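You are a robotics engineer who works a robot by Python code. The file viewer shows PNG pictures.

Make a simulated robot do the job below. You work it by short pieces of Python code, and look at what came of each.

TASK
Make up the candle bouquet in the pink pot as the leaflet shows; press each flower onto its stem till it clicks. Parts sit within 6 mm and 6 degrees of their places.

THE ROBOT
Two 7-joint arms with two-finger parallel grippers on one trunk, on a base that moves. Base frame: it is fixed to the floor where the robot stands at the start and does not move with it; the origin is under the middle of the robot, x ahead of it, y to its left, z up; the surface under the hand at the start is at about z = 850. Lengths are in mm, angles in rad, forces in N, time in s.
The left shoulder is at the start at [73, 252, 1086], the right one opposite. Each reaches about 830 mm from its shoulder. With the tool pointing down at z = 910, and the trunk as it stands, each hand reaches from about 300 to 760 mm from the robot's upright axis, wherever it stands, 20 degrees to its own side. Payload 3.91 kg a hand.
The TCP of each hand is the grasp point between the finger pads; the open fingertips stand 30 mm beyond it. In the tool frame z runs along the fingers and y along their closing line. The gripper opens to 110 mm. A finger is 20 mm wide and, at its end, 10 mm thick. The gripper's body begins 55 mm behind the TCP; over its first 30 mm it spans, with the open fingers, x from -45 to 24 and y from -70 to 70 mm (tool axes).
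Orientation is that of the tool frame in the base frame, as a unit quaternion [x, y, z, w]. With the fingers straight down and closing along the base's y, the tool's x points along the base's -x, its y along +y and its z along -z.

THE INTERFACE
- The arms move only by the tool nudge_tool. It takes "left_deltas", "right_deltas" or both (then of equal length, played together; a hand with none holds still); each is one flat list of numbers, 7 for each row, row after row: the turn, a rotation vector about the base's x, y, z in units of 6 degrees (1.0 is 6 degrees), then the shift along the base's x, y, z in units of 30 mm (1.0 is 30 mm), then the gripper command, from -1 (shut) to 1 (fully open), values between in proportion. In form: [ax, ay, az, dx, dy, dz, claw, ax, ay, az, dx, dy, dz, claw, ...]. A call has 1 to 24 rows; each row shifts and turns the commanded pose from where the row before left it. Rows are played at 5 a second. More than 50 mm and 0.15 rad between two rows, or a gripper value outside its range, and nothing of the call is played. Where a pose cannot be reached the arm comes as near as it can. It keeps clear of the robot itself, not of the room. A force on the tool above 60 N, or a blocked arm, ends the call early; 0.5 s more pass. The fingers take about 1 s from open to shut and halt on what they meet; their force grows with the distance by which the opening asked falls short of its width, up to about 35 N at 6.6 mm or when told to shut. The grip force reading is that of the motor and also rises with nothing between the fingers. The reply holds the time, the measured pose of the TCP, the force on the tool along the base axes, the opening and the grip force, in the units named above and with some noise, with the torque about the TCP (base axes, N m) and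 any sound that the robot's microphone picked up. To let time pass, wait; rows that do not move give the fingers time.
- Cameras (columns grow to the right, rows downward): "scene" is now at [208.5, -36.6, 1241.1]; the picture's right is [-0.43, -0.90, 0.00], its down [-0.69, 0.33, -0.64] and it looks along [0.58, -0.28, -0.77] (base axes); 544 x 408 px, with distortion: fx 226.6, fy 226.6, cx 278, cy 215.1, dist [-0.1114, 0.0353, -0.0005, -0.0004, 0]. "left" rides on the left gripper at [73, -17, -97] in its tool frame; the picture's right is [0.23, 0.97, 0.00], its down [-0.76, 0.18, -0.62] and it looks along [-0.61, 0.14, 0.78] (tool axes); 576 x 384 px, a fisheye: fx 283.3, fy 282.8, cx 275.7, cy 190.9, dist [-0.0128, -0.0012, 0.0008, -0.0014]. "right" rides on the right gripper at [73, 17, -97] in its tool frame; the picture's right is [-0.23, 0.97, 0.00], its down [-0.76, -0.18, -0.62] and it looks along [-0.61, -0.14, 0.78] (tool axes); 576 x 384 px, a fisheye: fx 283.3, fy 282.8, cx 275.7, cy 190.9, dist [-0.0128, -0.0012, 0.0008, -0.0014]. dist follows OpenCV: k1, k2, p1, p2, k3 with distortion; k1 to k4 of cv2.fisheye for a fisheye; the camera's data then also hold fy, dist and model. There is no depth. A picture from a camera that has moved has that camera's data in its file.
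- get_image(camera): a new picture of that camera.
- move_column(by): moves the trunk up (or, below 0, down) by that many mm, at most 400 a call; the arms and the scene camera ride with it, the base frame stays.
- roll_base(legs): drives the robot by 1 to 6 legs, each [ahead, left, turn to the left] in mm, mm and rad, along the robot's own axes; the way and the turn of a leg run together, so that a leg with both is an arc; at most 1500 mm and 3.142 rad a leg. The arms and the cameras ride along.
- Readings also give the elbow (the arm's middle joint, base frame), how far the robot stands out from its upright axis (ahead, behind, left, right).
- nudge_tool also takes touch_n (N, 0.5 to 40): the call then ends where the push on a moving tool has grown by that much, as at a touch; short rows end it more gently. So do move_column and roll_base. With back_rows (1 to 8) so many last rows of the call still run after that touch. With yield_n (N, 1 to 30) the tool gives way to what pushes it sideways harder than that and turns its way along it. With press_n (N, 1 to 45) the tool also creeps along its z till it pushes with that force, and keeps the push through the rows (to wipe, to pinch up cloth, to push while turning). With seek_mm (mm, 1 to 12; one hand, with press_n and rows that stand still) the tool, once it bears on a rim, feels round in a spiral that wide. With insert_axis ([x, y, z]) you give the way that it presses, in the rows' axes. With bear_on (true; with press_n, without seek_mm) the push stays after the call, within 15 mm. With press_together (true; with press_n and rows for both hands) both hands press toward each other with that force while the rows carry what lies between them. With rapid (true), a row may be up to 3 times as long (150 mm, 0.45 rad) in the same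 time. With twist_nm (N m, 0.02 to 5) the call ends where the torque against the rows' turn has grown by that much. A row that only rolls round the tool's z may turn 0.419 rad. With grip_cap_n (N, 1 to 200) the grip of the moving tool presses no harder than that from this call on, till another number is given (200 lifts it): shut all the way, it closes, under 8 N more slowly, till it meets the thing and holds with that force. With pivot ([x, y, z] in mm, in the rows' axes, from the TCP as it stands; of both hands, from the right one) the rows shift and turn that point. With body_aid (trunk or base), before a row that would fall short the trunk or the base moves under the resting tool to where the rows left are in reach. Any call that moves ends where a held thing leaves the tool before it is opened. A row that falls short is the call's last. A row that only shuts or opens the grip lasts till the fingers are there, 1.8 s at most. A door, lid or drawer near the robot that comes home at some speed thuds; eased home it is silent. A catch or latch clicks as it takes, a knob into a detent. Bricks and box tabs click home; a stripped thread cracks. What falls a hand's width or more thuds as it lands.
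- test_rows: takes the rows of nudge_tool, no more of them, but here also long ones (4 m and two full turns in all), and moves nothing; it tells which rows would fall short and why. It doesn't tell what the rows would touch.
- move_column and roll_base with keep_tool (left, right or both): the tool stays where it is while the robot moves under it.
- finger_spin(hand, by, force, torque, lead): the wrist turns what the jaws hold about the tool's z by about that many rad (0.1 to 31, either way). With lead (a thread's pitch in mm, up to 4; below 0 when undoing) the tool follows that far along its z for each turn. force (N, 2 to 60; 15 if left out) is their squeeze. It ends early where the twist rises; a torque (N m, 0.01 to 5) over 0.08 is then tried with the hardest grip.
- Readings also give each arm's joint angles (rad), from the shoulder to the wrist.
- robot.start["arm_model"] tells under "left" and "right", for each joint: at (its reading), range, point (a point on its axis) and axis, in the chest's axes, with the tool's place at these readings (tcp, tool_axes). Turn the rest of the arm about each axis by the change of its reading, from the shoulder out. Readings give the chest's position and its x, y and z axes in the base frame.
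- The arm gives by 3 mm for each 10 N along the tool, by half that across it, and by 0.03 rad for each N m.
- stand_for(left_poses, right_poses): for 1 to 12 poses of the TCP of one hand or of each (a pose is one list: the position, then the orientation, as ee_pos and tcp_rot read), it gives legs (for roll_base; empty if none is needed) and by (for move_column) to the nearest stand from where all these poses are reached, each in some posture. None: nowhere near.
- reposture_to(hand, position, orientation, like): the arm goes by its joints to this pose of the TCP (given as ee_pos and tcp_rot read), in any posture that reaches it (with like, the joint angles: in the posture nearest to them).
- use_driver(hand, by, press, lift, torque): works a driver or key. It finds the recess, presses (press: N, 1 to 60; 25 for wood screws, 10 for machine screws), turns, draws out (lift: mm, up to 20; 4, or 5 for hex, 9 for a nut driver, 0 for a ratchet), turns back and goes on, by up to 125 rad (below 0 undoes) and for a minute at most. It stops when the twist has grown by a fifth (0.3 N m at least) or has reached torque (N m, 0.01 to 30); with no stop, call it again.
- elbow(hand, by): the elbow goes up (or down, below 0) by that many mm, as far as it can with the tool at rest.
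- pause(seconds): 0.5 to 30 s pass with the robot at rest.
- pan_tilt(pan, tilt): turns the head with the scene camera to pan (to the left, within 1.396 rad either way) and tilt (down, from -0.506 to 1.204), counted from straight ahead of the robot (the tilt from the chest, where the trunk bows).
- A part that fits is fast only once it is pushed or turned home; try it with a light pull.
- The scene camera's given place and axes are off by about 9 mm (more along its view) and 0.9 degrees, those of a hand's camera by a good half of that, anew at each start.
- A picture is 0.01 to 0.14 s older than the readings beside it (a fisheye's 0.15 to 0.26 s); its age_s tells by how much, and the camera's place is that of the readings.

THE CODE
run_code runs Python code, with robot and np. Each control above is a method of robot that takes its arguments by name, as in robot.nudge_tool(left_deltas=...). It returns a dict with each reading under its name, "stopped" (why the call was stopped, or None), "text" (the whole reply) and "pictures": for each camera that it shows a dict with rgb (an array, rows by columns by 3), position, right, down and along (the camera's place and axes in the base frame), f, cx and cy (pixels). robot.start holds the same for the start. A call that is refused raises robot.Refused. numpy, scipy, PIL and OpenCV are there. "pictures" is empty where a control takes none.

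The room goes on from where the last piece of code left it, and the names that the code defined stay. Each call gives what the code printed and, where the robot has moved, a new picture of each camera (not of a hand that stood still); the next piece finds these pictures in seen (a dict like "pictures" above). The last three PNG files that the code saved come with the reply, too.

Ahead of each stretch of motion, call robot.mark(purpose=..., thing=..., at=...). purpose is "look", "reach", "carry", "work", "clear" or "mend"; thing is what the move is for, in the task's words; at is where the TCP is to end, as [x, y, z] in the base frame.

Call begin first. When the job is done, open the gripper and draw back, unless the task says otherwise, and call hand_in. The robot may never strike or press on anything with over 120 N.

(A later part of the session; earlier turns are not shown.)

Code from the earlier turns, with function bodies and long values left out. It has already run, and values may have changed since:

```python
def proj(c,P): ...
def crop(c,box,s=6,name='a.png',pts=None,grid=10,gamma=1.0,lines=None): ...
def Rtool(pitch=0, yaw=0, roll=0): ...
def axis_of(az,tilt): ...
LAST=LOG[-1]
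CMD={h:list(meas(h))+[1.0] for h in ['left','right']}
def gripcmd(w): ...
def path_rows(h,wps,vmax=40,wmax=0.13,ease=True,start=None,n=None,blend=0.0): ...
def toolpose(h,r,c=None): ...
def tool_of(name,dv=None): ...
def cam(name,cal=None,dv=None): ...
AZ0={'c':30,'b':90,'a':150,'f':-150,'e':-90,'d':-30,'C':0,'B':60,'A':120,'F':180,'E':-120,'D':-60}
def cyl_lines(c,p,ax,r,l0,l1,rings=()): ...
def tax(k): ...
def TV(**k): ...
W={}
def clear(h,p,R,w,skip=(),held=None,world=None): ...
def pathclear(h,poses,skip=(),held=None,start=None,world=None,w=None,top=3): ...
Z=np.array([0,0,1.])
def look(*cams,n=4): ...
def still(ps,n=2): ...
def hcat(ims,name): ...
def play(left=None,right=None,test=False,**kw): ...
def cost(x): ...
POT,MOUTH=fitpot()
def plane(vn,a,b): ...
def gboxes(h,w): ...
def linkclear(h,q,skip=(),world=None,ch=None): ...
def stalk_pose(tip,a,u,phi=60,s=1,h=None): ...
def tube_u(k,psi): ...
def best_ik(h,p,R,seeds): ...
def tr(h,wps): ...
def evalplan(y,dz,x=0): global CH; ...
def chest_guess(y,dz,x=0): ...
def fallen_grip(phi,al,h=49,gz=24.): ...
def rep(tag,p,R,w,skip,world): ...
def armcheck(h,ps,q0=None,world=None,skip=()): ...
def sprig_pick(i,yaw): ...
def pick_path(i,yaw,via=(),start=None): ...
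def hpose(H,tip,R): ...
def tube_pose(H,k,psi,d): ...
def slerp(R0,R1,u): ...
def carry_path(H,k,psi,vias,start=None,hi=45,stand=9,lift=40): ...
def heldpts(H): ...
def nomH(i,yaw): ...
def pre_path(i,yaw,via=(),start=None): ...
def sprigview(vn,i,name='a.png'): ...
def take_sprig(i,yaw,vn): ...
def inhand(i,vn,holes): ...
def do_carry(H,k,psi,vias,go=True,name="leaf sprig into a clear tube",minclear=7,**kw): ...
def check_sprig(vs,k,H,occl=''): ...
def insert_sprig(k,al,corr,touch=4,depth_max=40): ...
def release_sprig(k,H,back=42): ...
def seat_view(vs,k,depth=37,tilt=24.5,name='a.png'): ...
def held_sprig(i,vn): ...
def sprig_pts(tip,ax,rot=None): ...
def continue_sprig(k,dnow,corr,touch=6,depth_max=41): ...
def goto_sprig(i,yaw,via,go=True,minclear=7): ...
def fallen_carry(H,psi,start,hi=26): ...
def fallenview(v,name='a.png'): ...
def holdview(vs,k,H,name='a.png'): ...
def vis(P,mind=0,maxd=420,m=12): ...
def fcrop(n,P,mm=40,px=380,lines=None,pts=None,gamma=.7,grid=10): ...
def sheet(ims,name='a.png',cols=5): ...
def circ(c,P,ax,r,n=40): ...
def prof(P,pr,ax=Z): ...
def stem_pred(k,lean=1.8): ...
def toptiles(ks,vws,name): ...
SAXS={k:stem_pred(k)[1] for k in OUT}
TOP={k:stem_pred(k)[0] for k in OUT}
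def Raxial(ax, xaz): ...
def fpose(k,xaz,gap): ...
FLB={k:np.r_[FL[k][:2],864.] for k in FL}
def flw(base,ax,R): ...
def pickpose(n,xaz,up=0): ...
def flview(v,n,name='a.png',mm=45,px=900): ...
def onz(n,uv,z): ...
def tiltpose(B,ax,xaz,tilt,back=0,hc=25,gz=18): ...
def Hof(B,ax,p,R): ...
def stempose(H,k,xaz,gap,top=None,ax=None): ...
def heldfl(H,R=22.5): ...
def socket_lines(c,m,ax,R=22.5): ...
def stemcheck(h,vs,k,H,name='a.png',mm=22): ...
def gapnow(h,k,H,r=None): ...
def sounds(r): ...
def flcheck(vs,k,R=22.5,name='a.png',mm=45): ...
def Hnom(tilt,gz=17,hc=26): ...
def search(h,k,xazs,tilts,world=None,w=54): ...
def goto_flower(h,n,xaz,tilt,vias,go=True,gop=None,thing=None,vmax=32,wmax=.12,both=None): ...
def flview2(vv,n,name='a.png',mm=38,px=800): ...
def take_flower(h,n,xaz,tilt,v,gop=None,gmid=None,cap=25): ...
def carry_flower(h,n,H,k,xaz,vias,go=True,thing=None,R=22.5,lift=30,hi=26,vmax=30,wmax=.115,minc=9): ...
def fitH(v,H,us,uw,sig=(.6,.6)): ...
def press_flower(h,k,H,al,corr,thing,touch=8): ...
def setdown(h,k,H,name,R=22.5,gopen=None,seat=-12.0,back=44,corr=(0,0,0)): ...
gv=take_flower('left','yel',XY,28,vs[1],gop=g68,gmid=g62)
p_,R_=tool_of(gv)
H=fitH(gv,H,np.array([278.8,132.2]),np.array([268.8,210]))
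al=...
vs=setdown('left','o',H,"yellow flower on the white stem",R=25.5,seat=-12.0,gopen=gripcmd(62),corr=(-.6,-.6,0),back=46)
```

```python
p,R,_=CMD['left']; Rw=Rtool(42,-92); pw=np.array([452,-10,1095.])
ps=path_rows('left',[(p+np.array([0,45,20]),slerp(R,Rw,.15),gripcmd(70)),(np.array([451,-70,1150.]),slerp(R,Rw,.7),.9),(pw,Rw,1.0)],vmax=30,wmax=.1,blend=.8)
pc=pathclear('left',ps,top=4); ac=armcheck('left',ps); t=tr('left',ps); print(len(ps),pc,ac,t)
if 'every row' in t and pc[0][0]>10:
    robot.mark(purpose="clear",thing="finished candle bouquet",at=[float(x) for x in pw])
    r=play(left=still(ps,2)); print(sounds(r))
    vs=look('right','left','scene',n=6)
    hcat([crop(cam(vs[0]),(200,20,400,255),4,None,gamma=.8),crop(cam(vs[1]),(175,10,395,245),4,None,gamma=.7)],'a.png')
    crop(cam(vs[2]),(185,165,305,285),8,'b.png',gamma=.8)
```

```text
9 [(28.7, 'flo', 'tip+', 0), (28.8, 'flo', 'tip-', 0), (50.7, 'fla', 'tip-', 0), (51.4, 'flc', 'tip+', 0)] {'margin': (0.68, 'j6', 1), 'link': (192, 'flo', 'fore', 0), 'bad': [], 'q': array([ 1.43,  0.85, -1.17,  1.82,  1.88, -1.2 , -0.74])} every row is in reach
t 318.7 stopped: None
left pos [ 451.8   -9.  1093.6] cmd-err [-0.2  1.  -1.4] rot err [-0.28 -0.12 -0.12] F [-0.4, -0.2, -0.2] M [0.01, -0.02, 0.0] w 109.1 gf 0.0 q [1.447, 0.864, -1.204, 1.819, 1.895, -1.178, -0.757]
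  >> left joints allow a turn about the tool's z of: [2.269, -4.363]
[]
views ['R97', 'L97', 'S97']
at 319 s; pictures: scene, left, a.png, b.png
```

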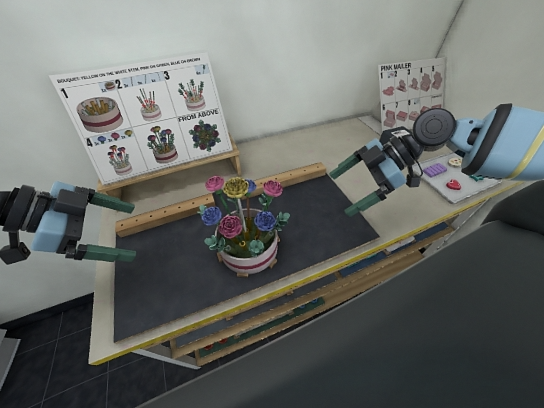

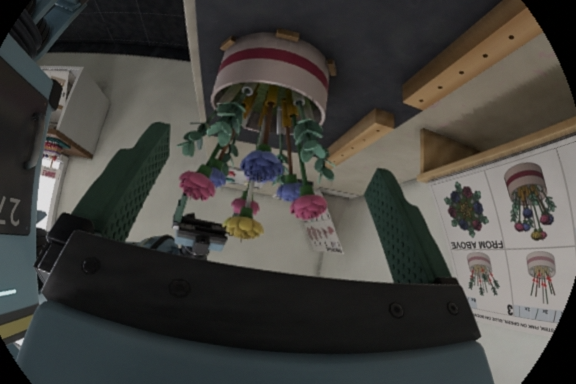

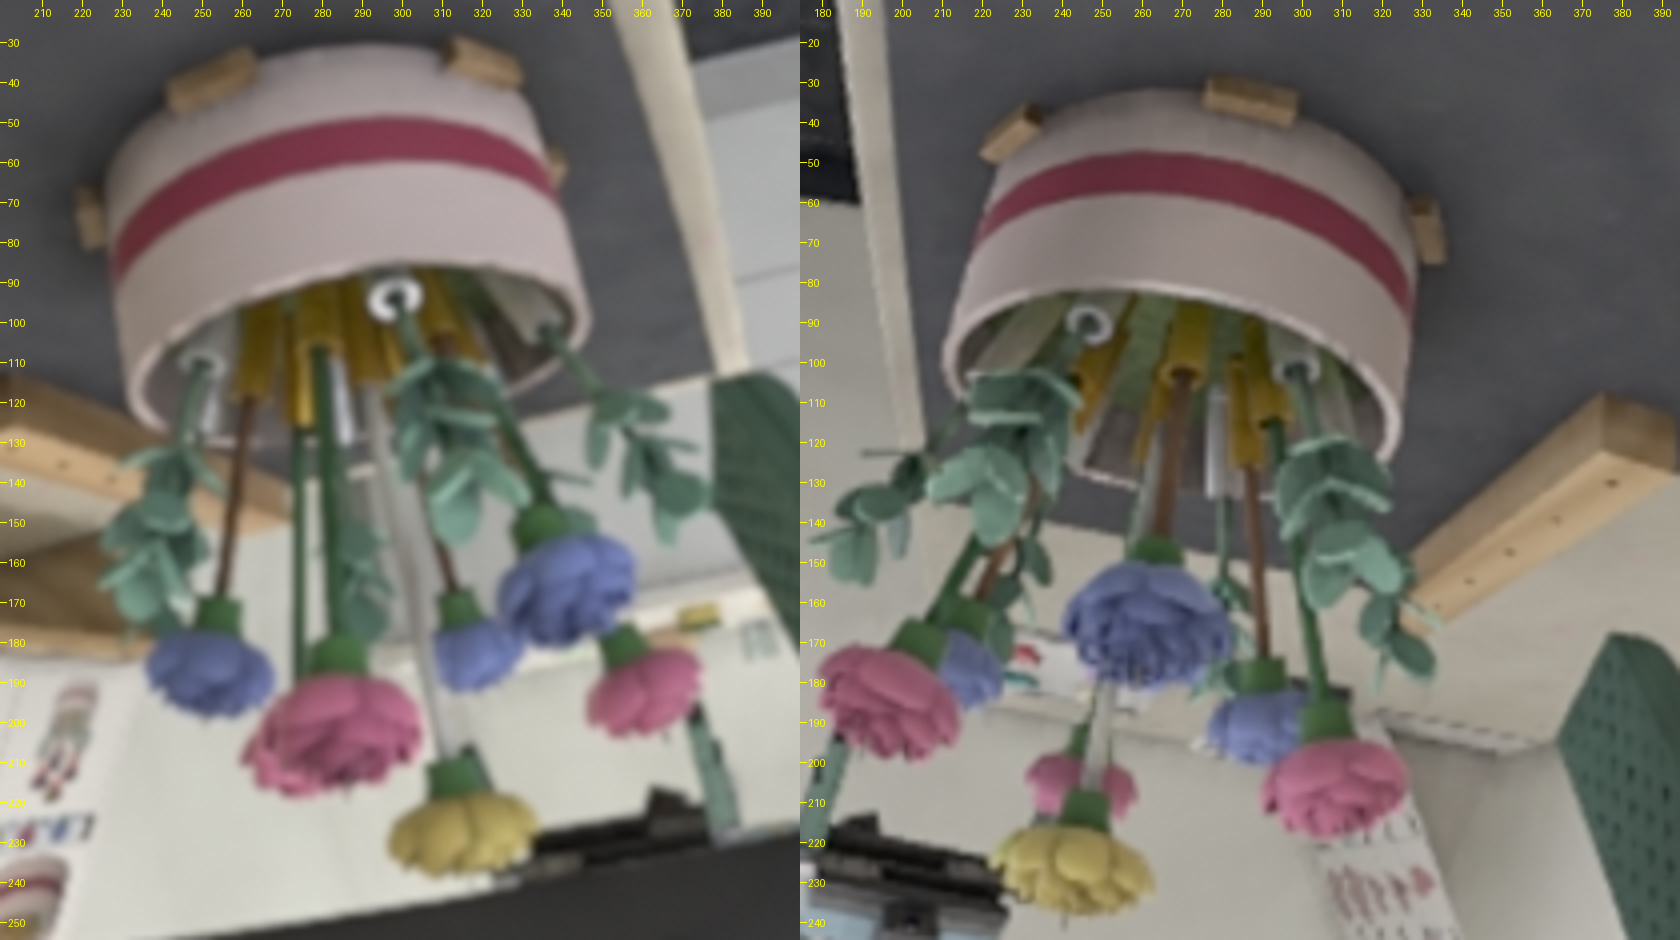

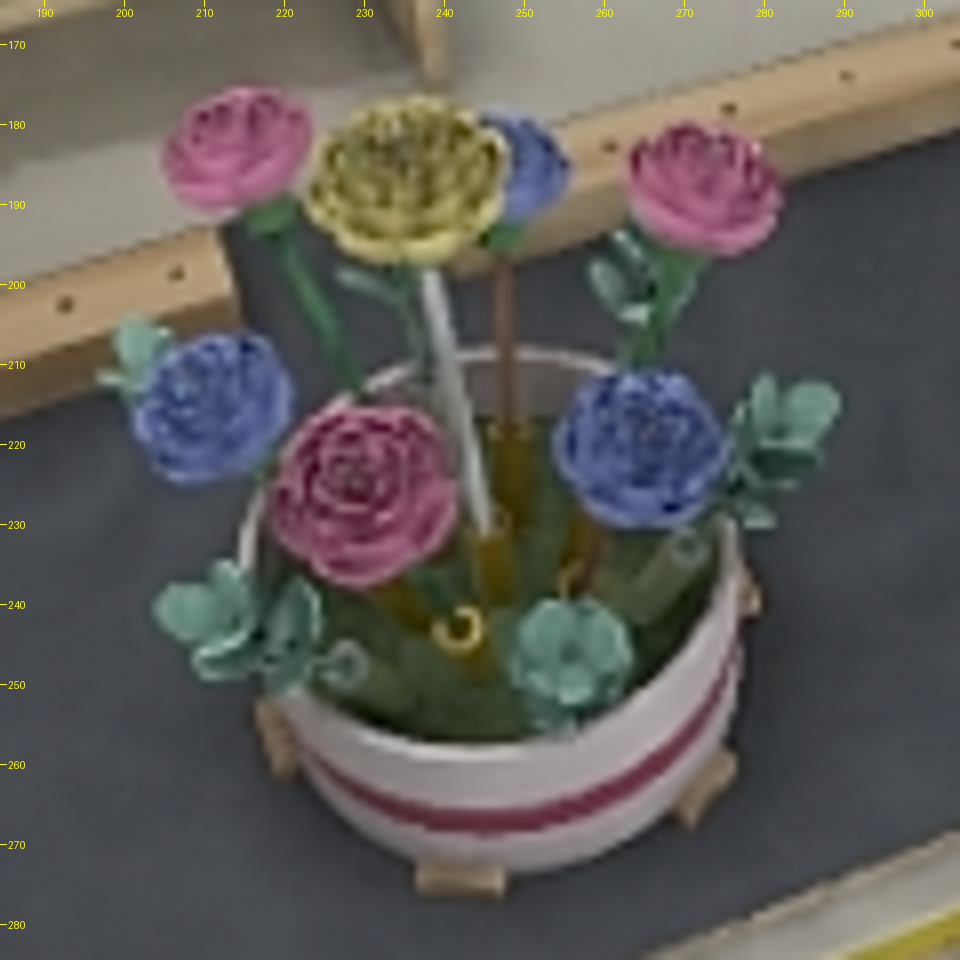

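```python
ims=[]
for vv in vs[:2]:
    for k in 'oabcdef':
        m=TOP[k]-SAXS[k]*12; ax=SAXS[k]
        ims.append(fcrop(vv,m+ax*8,mm=26,px=270,lines=lambda c:socket_lines(c,m,ax,25.5 if k=='o' else 22.5)+cyl_lines(c,TOP[k],ax,2.75,-40,-12,[]),pts=[m],grid=5))
sheet(ims,'a.png',7)
ims=[]
for vv in vs:
    for k in 'ABCDEF':
        ax=axis_of(AZ0[k]+POT[3],24.5)
        ims.append(fcrop(vv,MOUTH[k]+ax*25,mm=36,px=300,lines=lambda c:cyl_lines(c,MOUTH[k]-ax*36,ax,2.15,36,69,[(69,2.15)])+cyl_lines(c,MOUTH[k],tax(k),7.1,-8,0,[(0,7.1)]),pts=[MOUTH[k]],grid=0))
sheet(ims,'b.png',6)
crop(cam(vs[2]),(45,45,245,195),8,'c.png',gamma=1,grid=0)
```

```text
at 319 s; pictures: a.png, b.png, c.png
```

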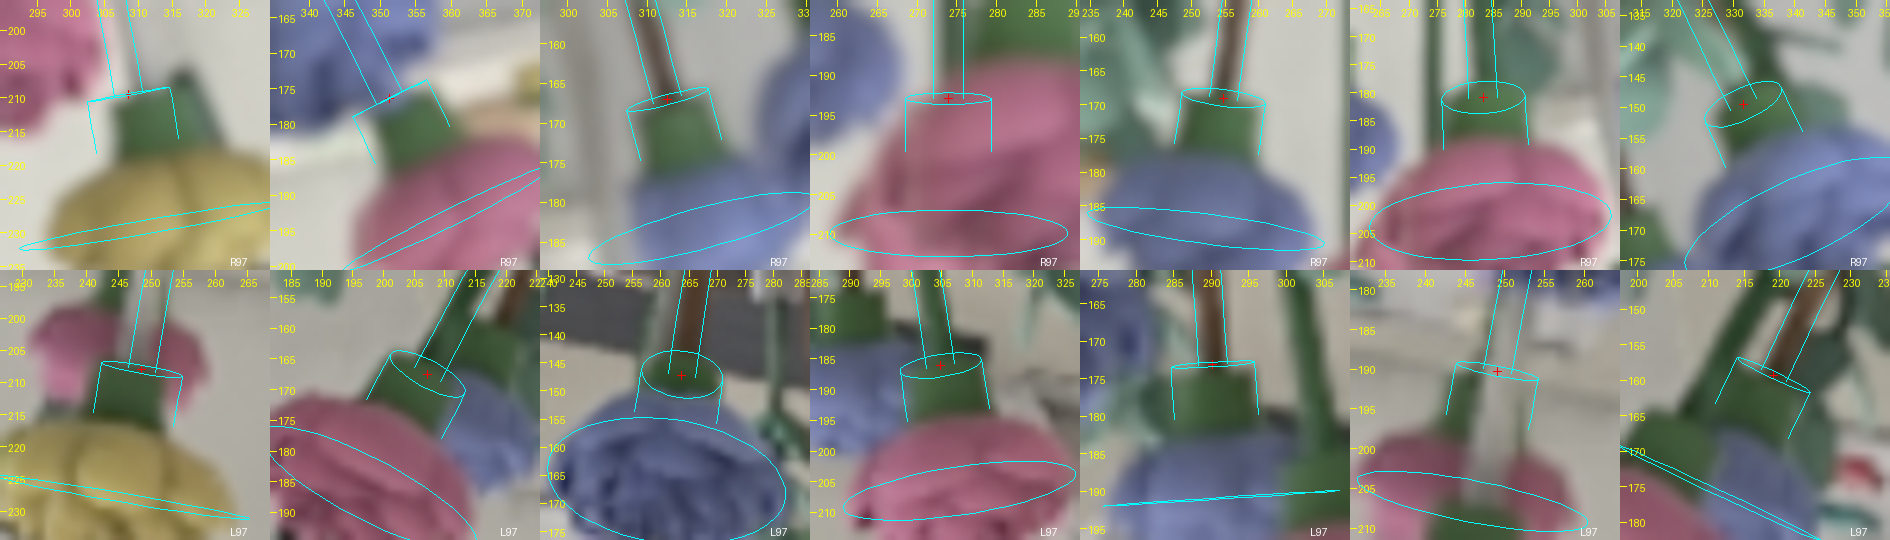

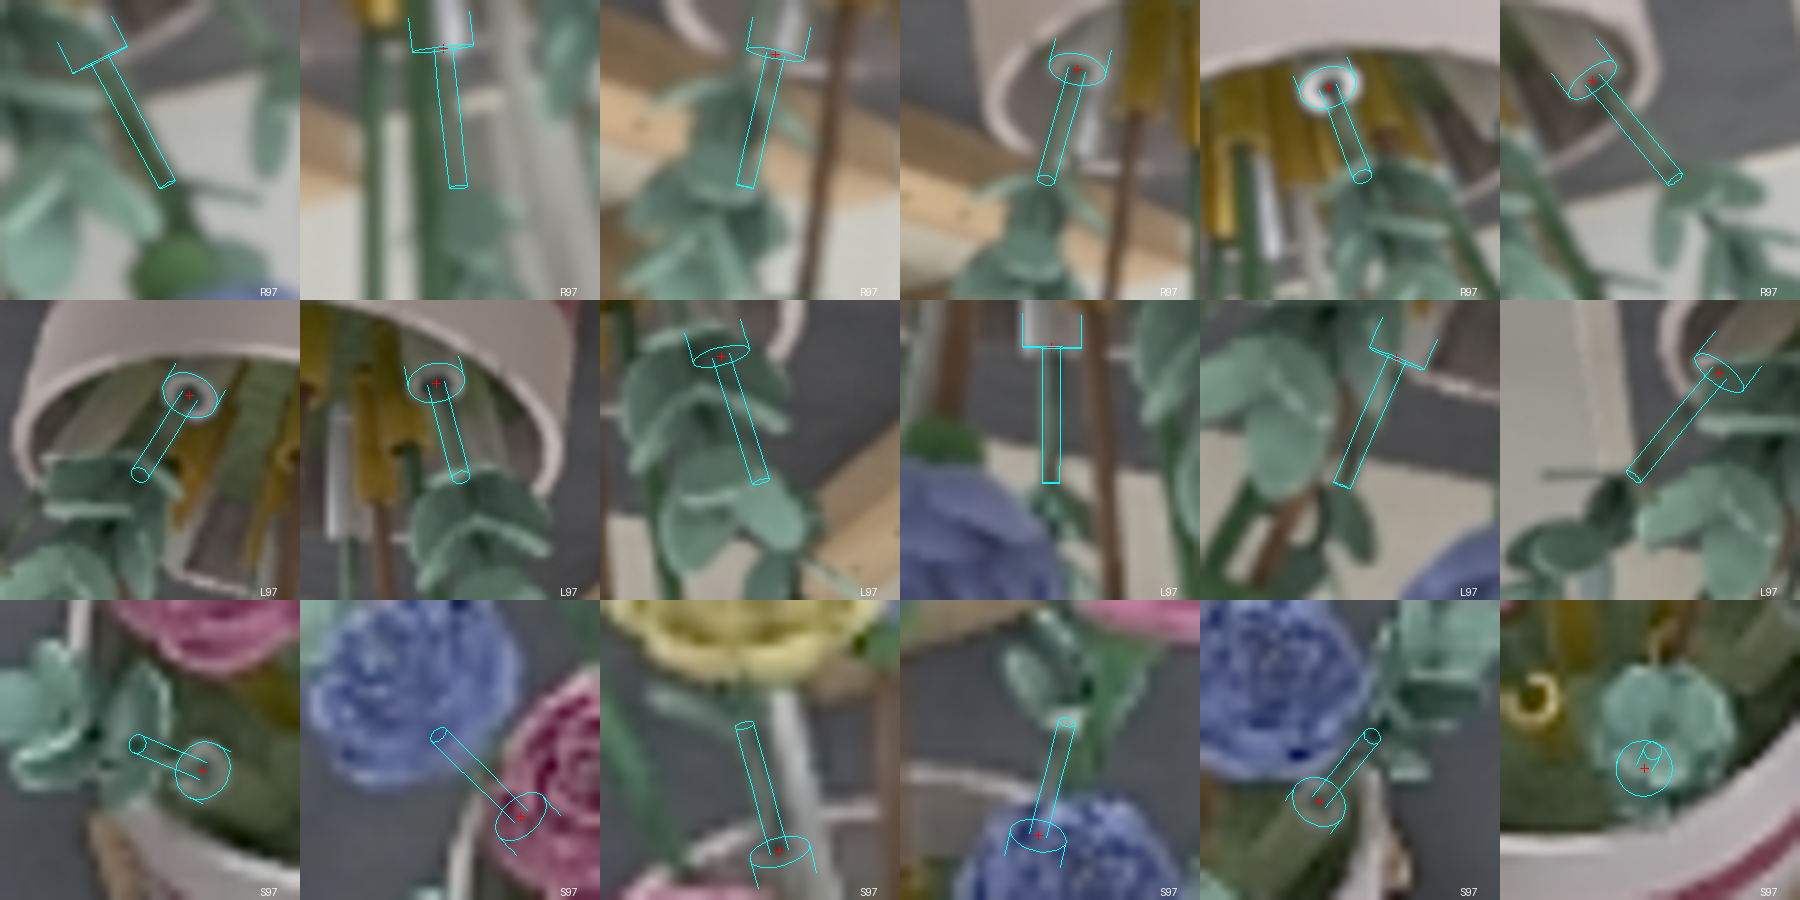

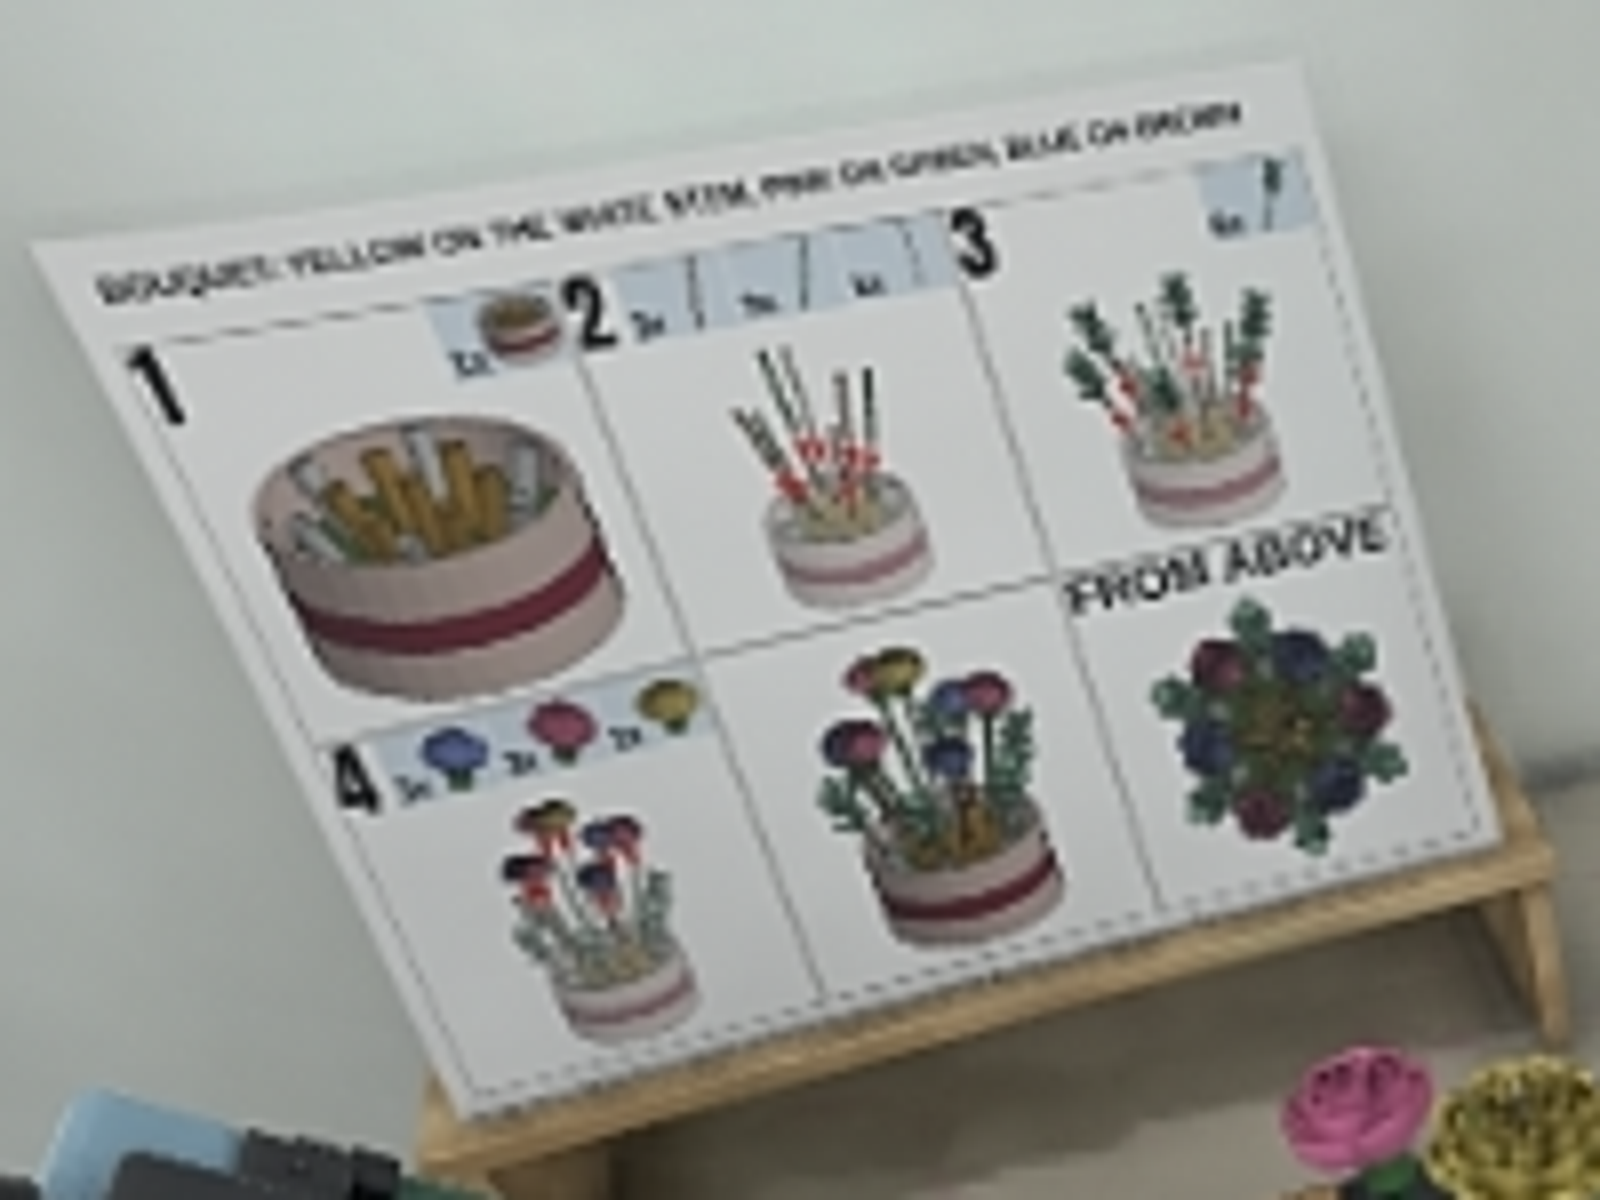

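```python
X,e=TV(R97=(311.0,209.8),L97=(247.6,208.2),L96=(274.0,97.0),S97=(236.5,195.6)); d=X[:2]-MOUTH['o'][:2]; print(X,e,d,np.linalg.norm(d),np.degrees(np.linalg.norm(d)/147))
for k in 'abcdef':
    m=TOP[k]-SAXS[k]*12-MOUTH[k]; print(k,round(float(np.linalg.norm(m-(m@tax(k))*tax(k))),1),end='; ')
print(LAST['left_grip_width'],LAST['right_grip_width'],clear('left',*toolpose('left',LAST),110)[0],clear('right',*toolpose('right',LAST),110)[0])
```

```text
[ 446.72 -241.46 1076.82] [0.29 0.54 1.49 0.37] [-2.69  4.72] 5.430367503783926 2.116579178039531
a 3.7; b 2.8; c 3.7; d 2.8; e 3.7; f 2.8; 109.1 108.5 (np.float64(127.07130796156659), 'sprA', 'tip-') (np.float64(116.95017527497687), 'sprE', 'tip+')
at 319 s; pictures: none, as the robot has not moved
```

```python
def linepts(c,bot,top): return cyl_lines(c,bot,(top-bot)/np.linalg.norm(top-bot),2.75,20,np.linalg.norm(top-bot),[])
piv=MOUTH['o']-Z*18
def stemat(dx,dy): return piv+np.array([dx,dy,0])*(158.5/147)+Z*158.5
ims=[]
for n,(dx,dy) in (('S87',(-.7,0)),('S97',(-2.7,4.7)),('S97',(-2.3,3.6))):
    c=cam(n); ims.append(crop(c,(228,186,254,236),18,None,gamma=.8,grid=2,lines=linepts(c,piv,stemat(dx,dy))))
hcat(ims,'a.png')
from scipy.ndimage import map_coordinates
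def centre_off(n,zs,dx,dy,half=7):
    c=cam(n); a=c['rgb'].astype(float).min(2); out=[]; T=stemat(dx,dy)
    for z in zs:
        P=piv+(T-piv)*(z-piv[2])/(T[2]-piv[2]); d=P-c['position']; s=np.cross(d,Z); s/=np.linalg.norm(s)
        ts=np.linspace(-half,half,57); U=proj(c,P+ts[:,None]*s); g=map_coordinates(a,[U[:,1],U[:,0]],order=3)
        w=np.clip(g-(g.max()+max(g[:8].min(),g[-8:].min()))/2,0,None); out.append(round(float((w*ts).sum()/w.sum()),2))
    return out,s.round(2)
zs=[990,1005,1020,1035,1050,1060]
print('before S87',centre_off('S87',zs,0,0)); print('before S91',centre_off('S91',zs,0,0)); print('after S97',centre_off('S97',zs,0,0,9))
print('before L94',centre_off('L94',zs,0,0)); print('after L96',centre_off('L96',zs,0,0,9))
ims=[]
for n in ('R97','L97','L96','S97'):
    for dx,dy in ((-2.7,4.7),):
        T=stemat(dx,dy); ax=(T-piv)/np.linalg.norm(T-piv); m=T-ax*12
        ims.append(fcrop(n,m+ax*12,mm=34,px=480,lines=lambda c:socket_lines(c,m,ax,25.5)+linepts(c,piv,m),pts=[m,m+ax*43.3],grid=5))
sheet(ims,'b.png',4)
```

```text
before S87 ([-0.97, -0.44, -0.87, -0.95, -0.77, -0.2], array([-0.2 , -0.98,  0.  ]))
before S91 ([-0.74, -0.61, -0.97, -0.92, -0.72, -0.36], array([-0.2 , -0.98,  0.  ]))
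after S97 ([-0.57, -0.67, -1.93, -1.99, -2.36, -2.32], array([-0.2 , -0.98,  0.  ]))
before L94 ([0.41, 0.08, 0.09, 1.03, 0.55, 0.45], array([-0.99, -0.16,  0.  ]))
after L96 ([1.6, 1.62, 1.51, 0.97, 2.35, 2.75], array([-0.99, -0.12,  0.  ]))
at 319 s; pictures: a.png, b.png
```

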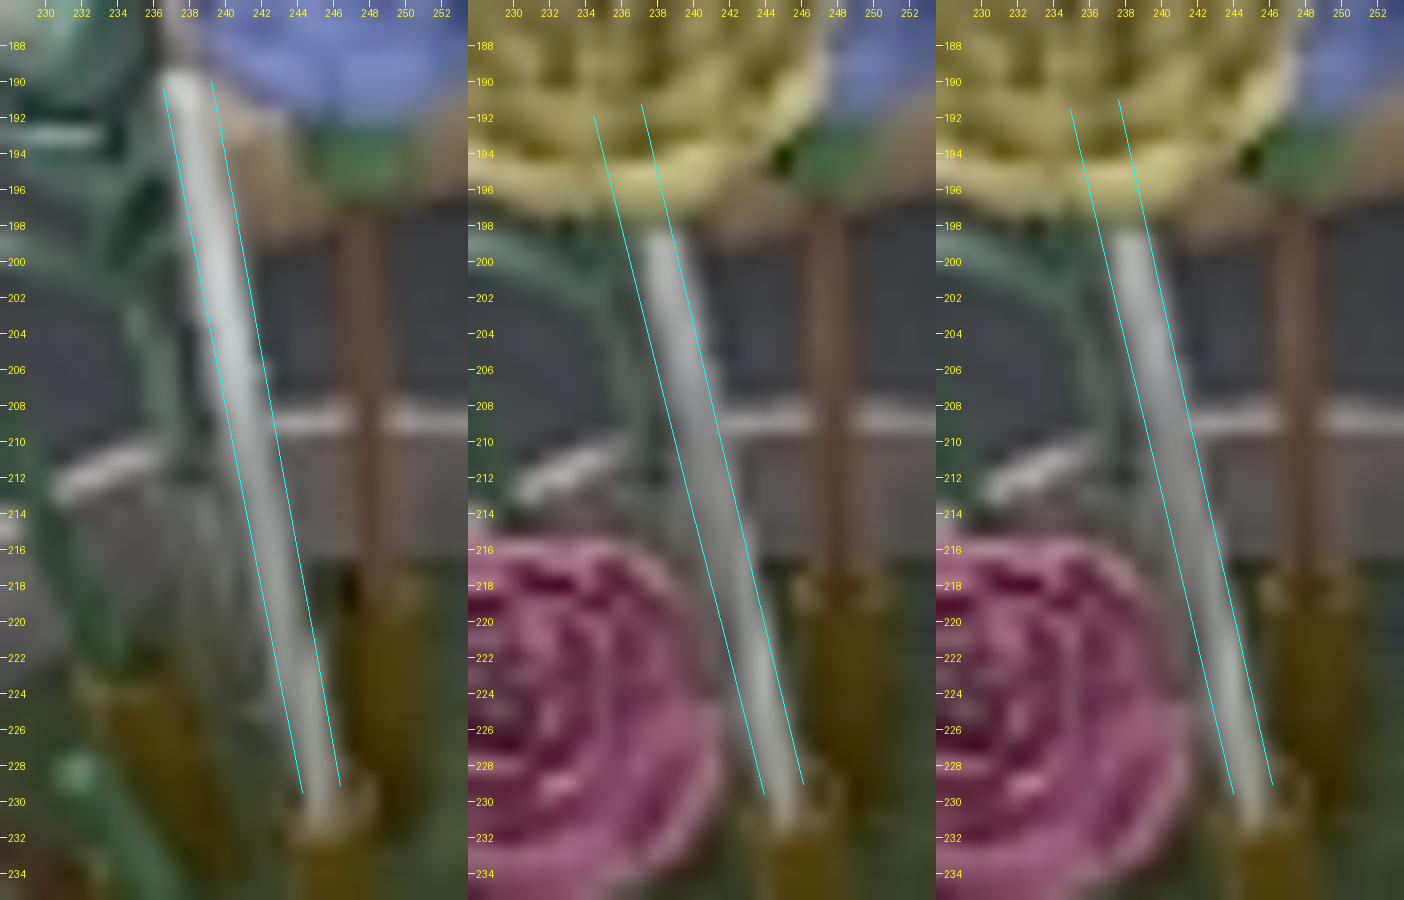

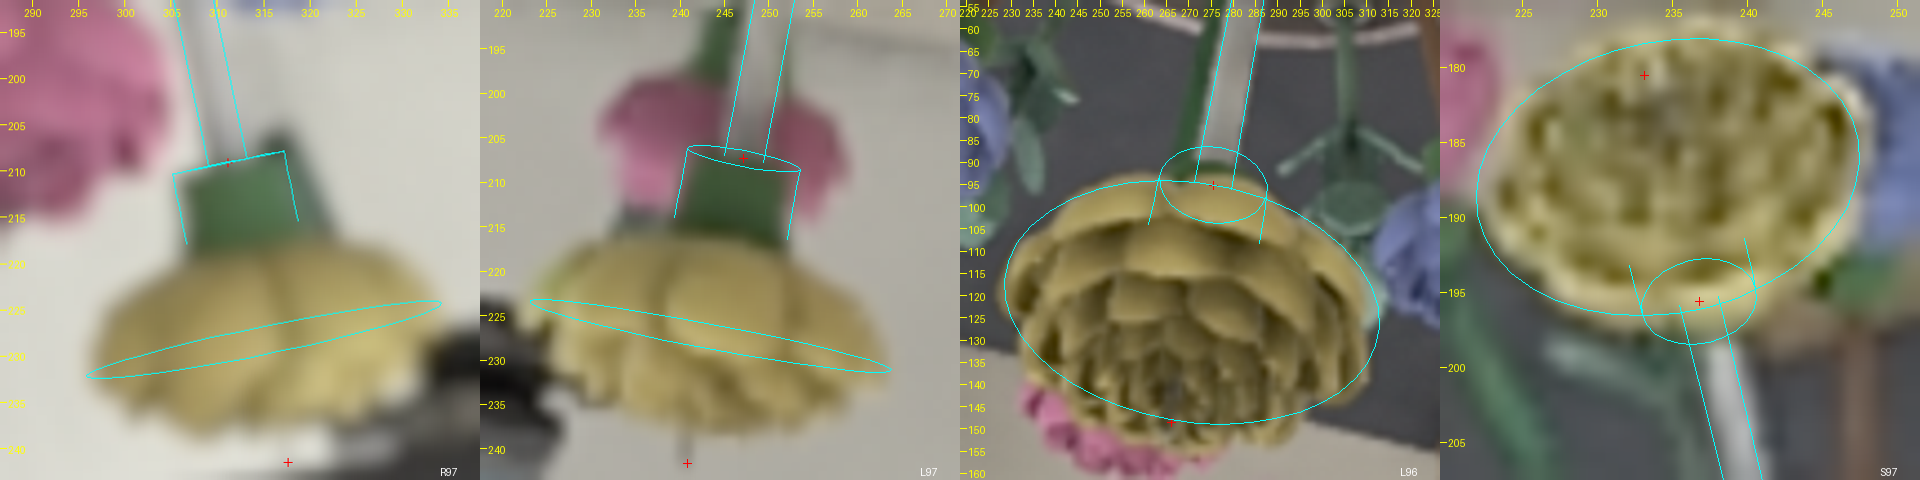

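Request:
hand_in()

```text
Handed in.
```

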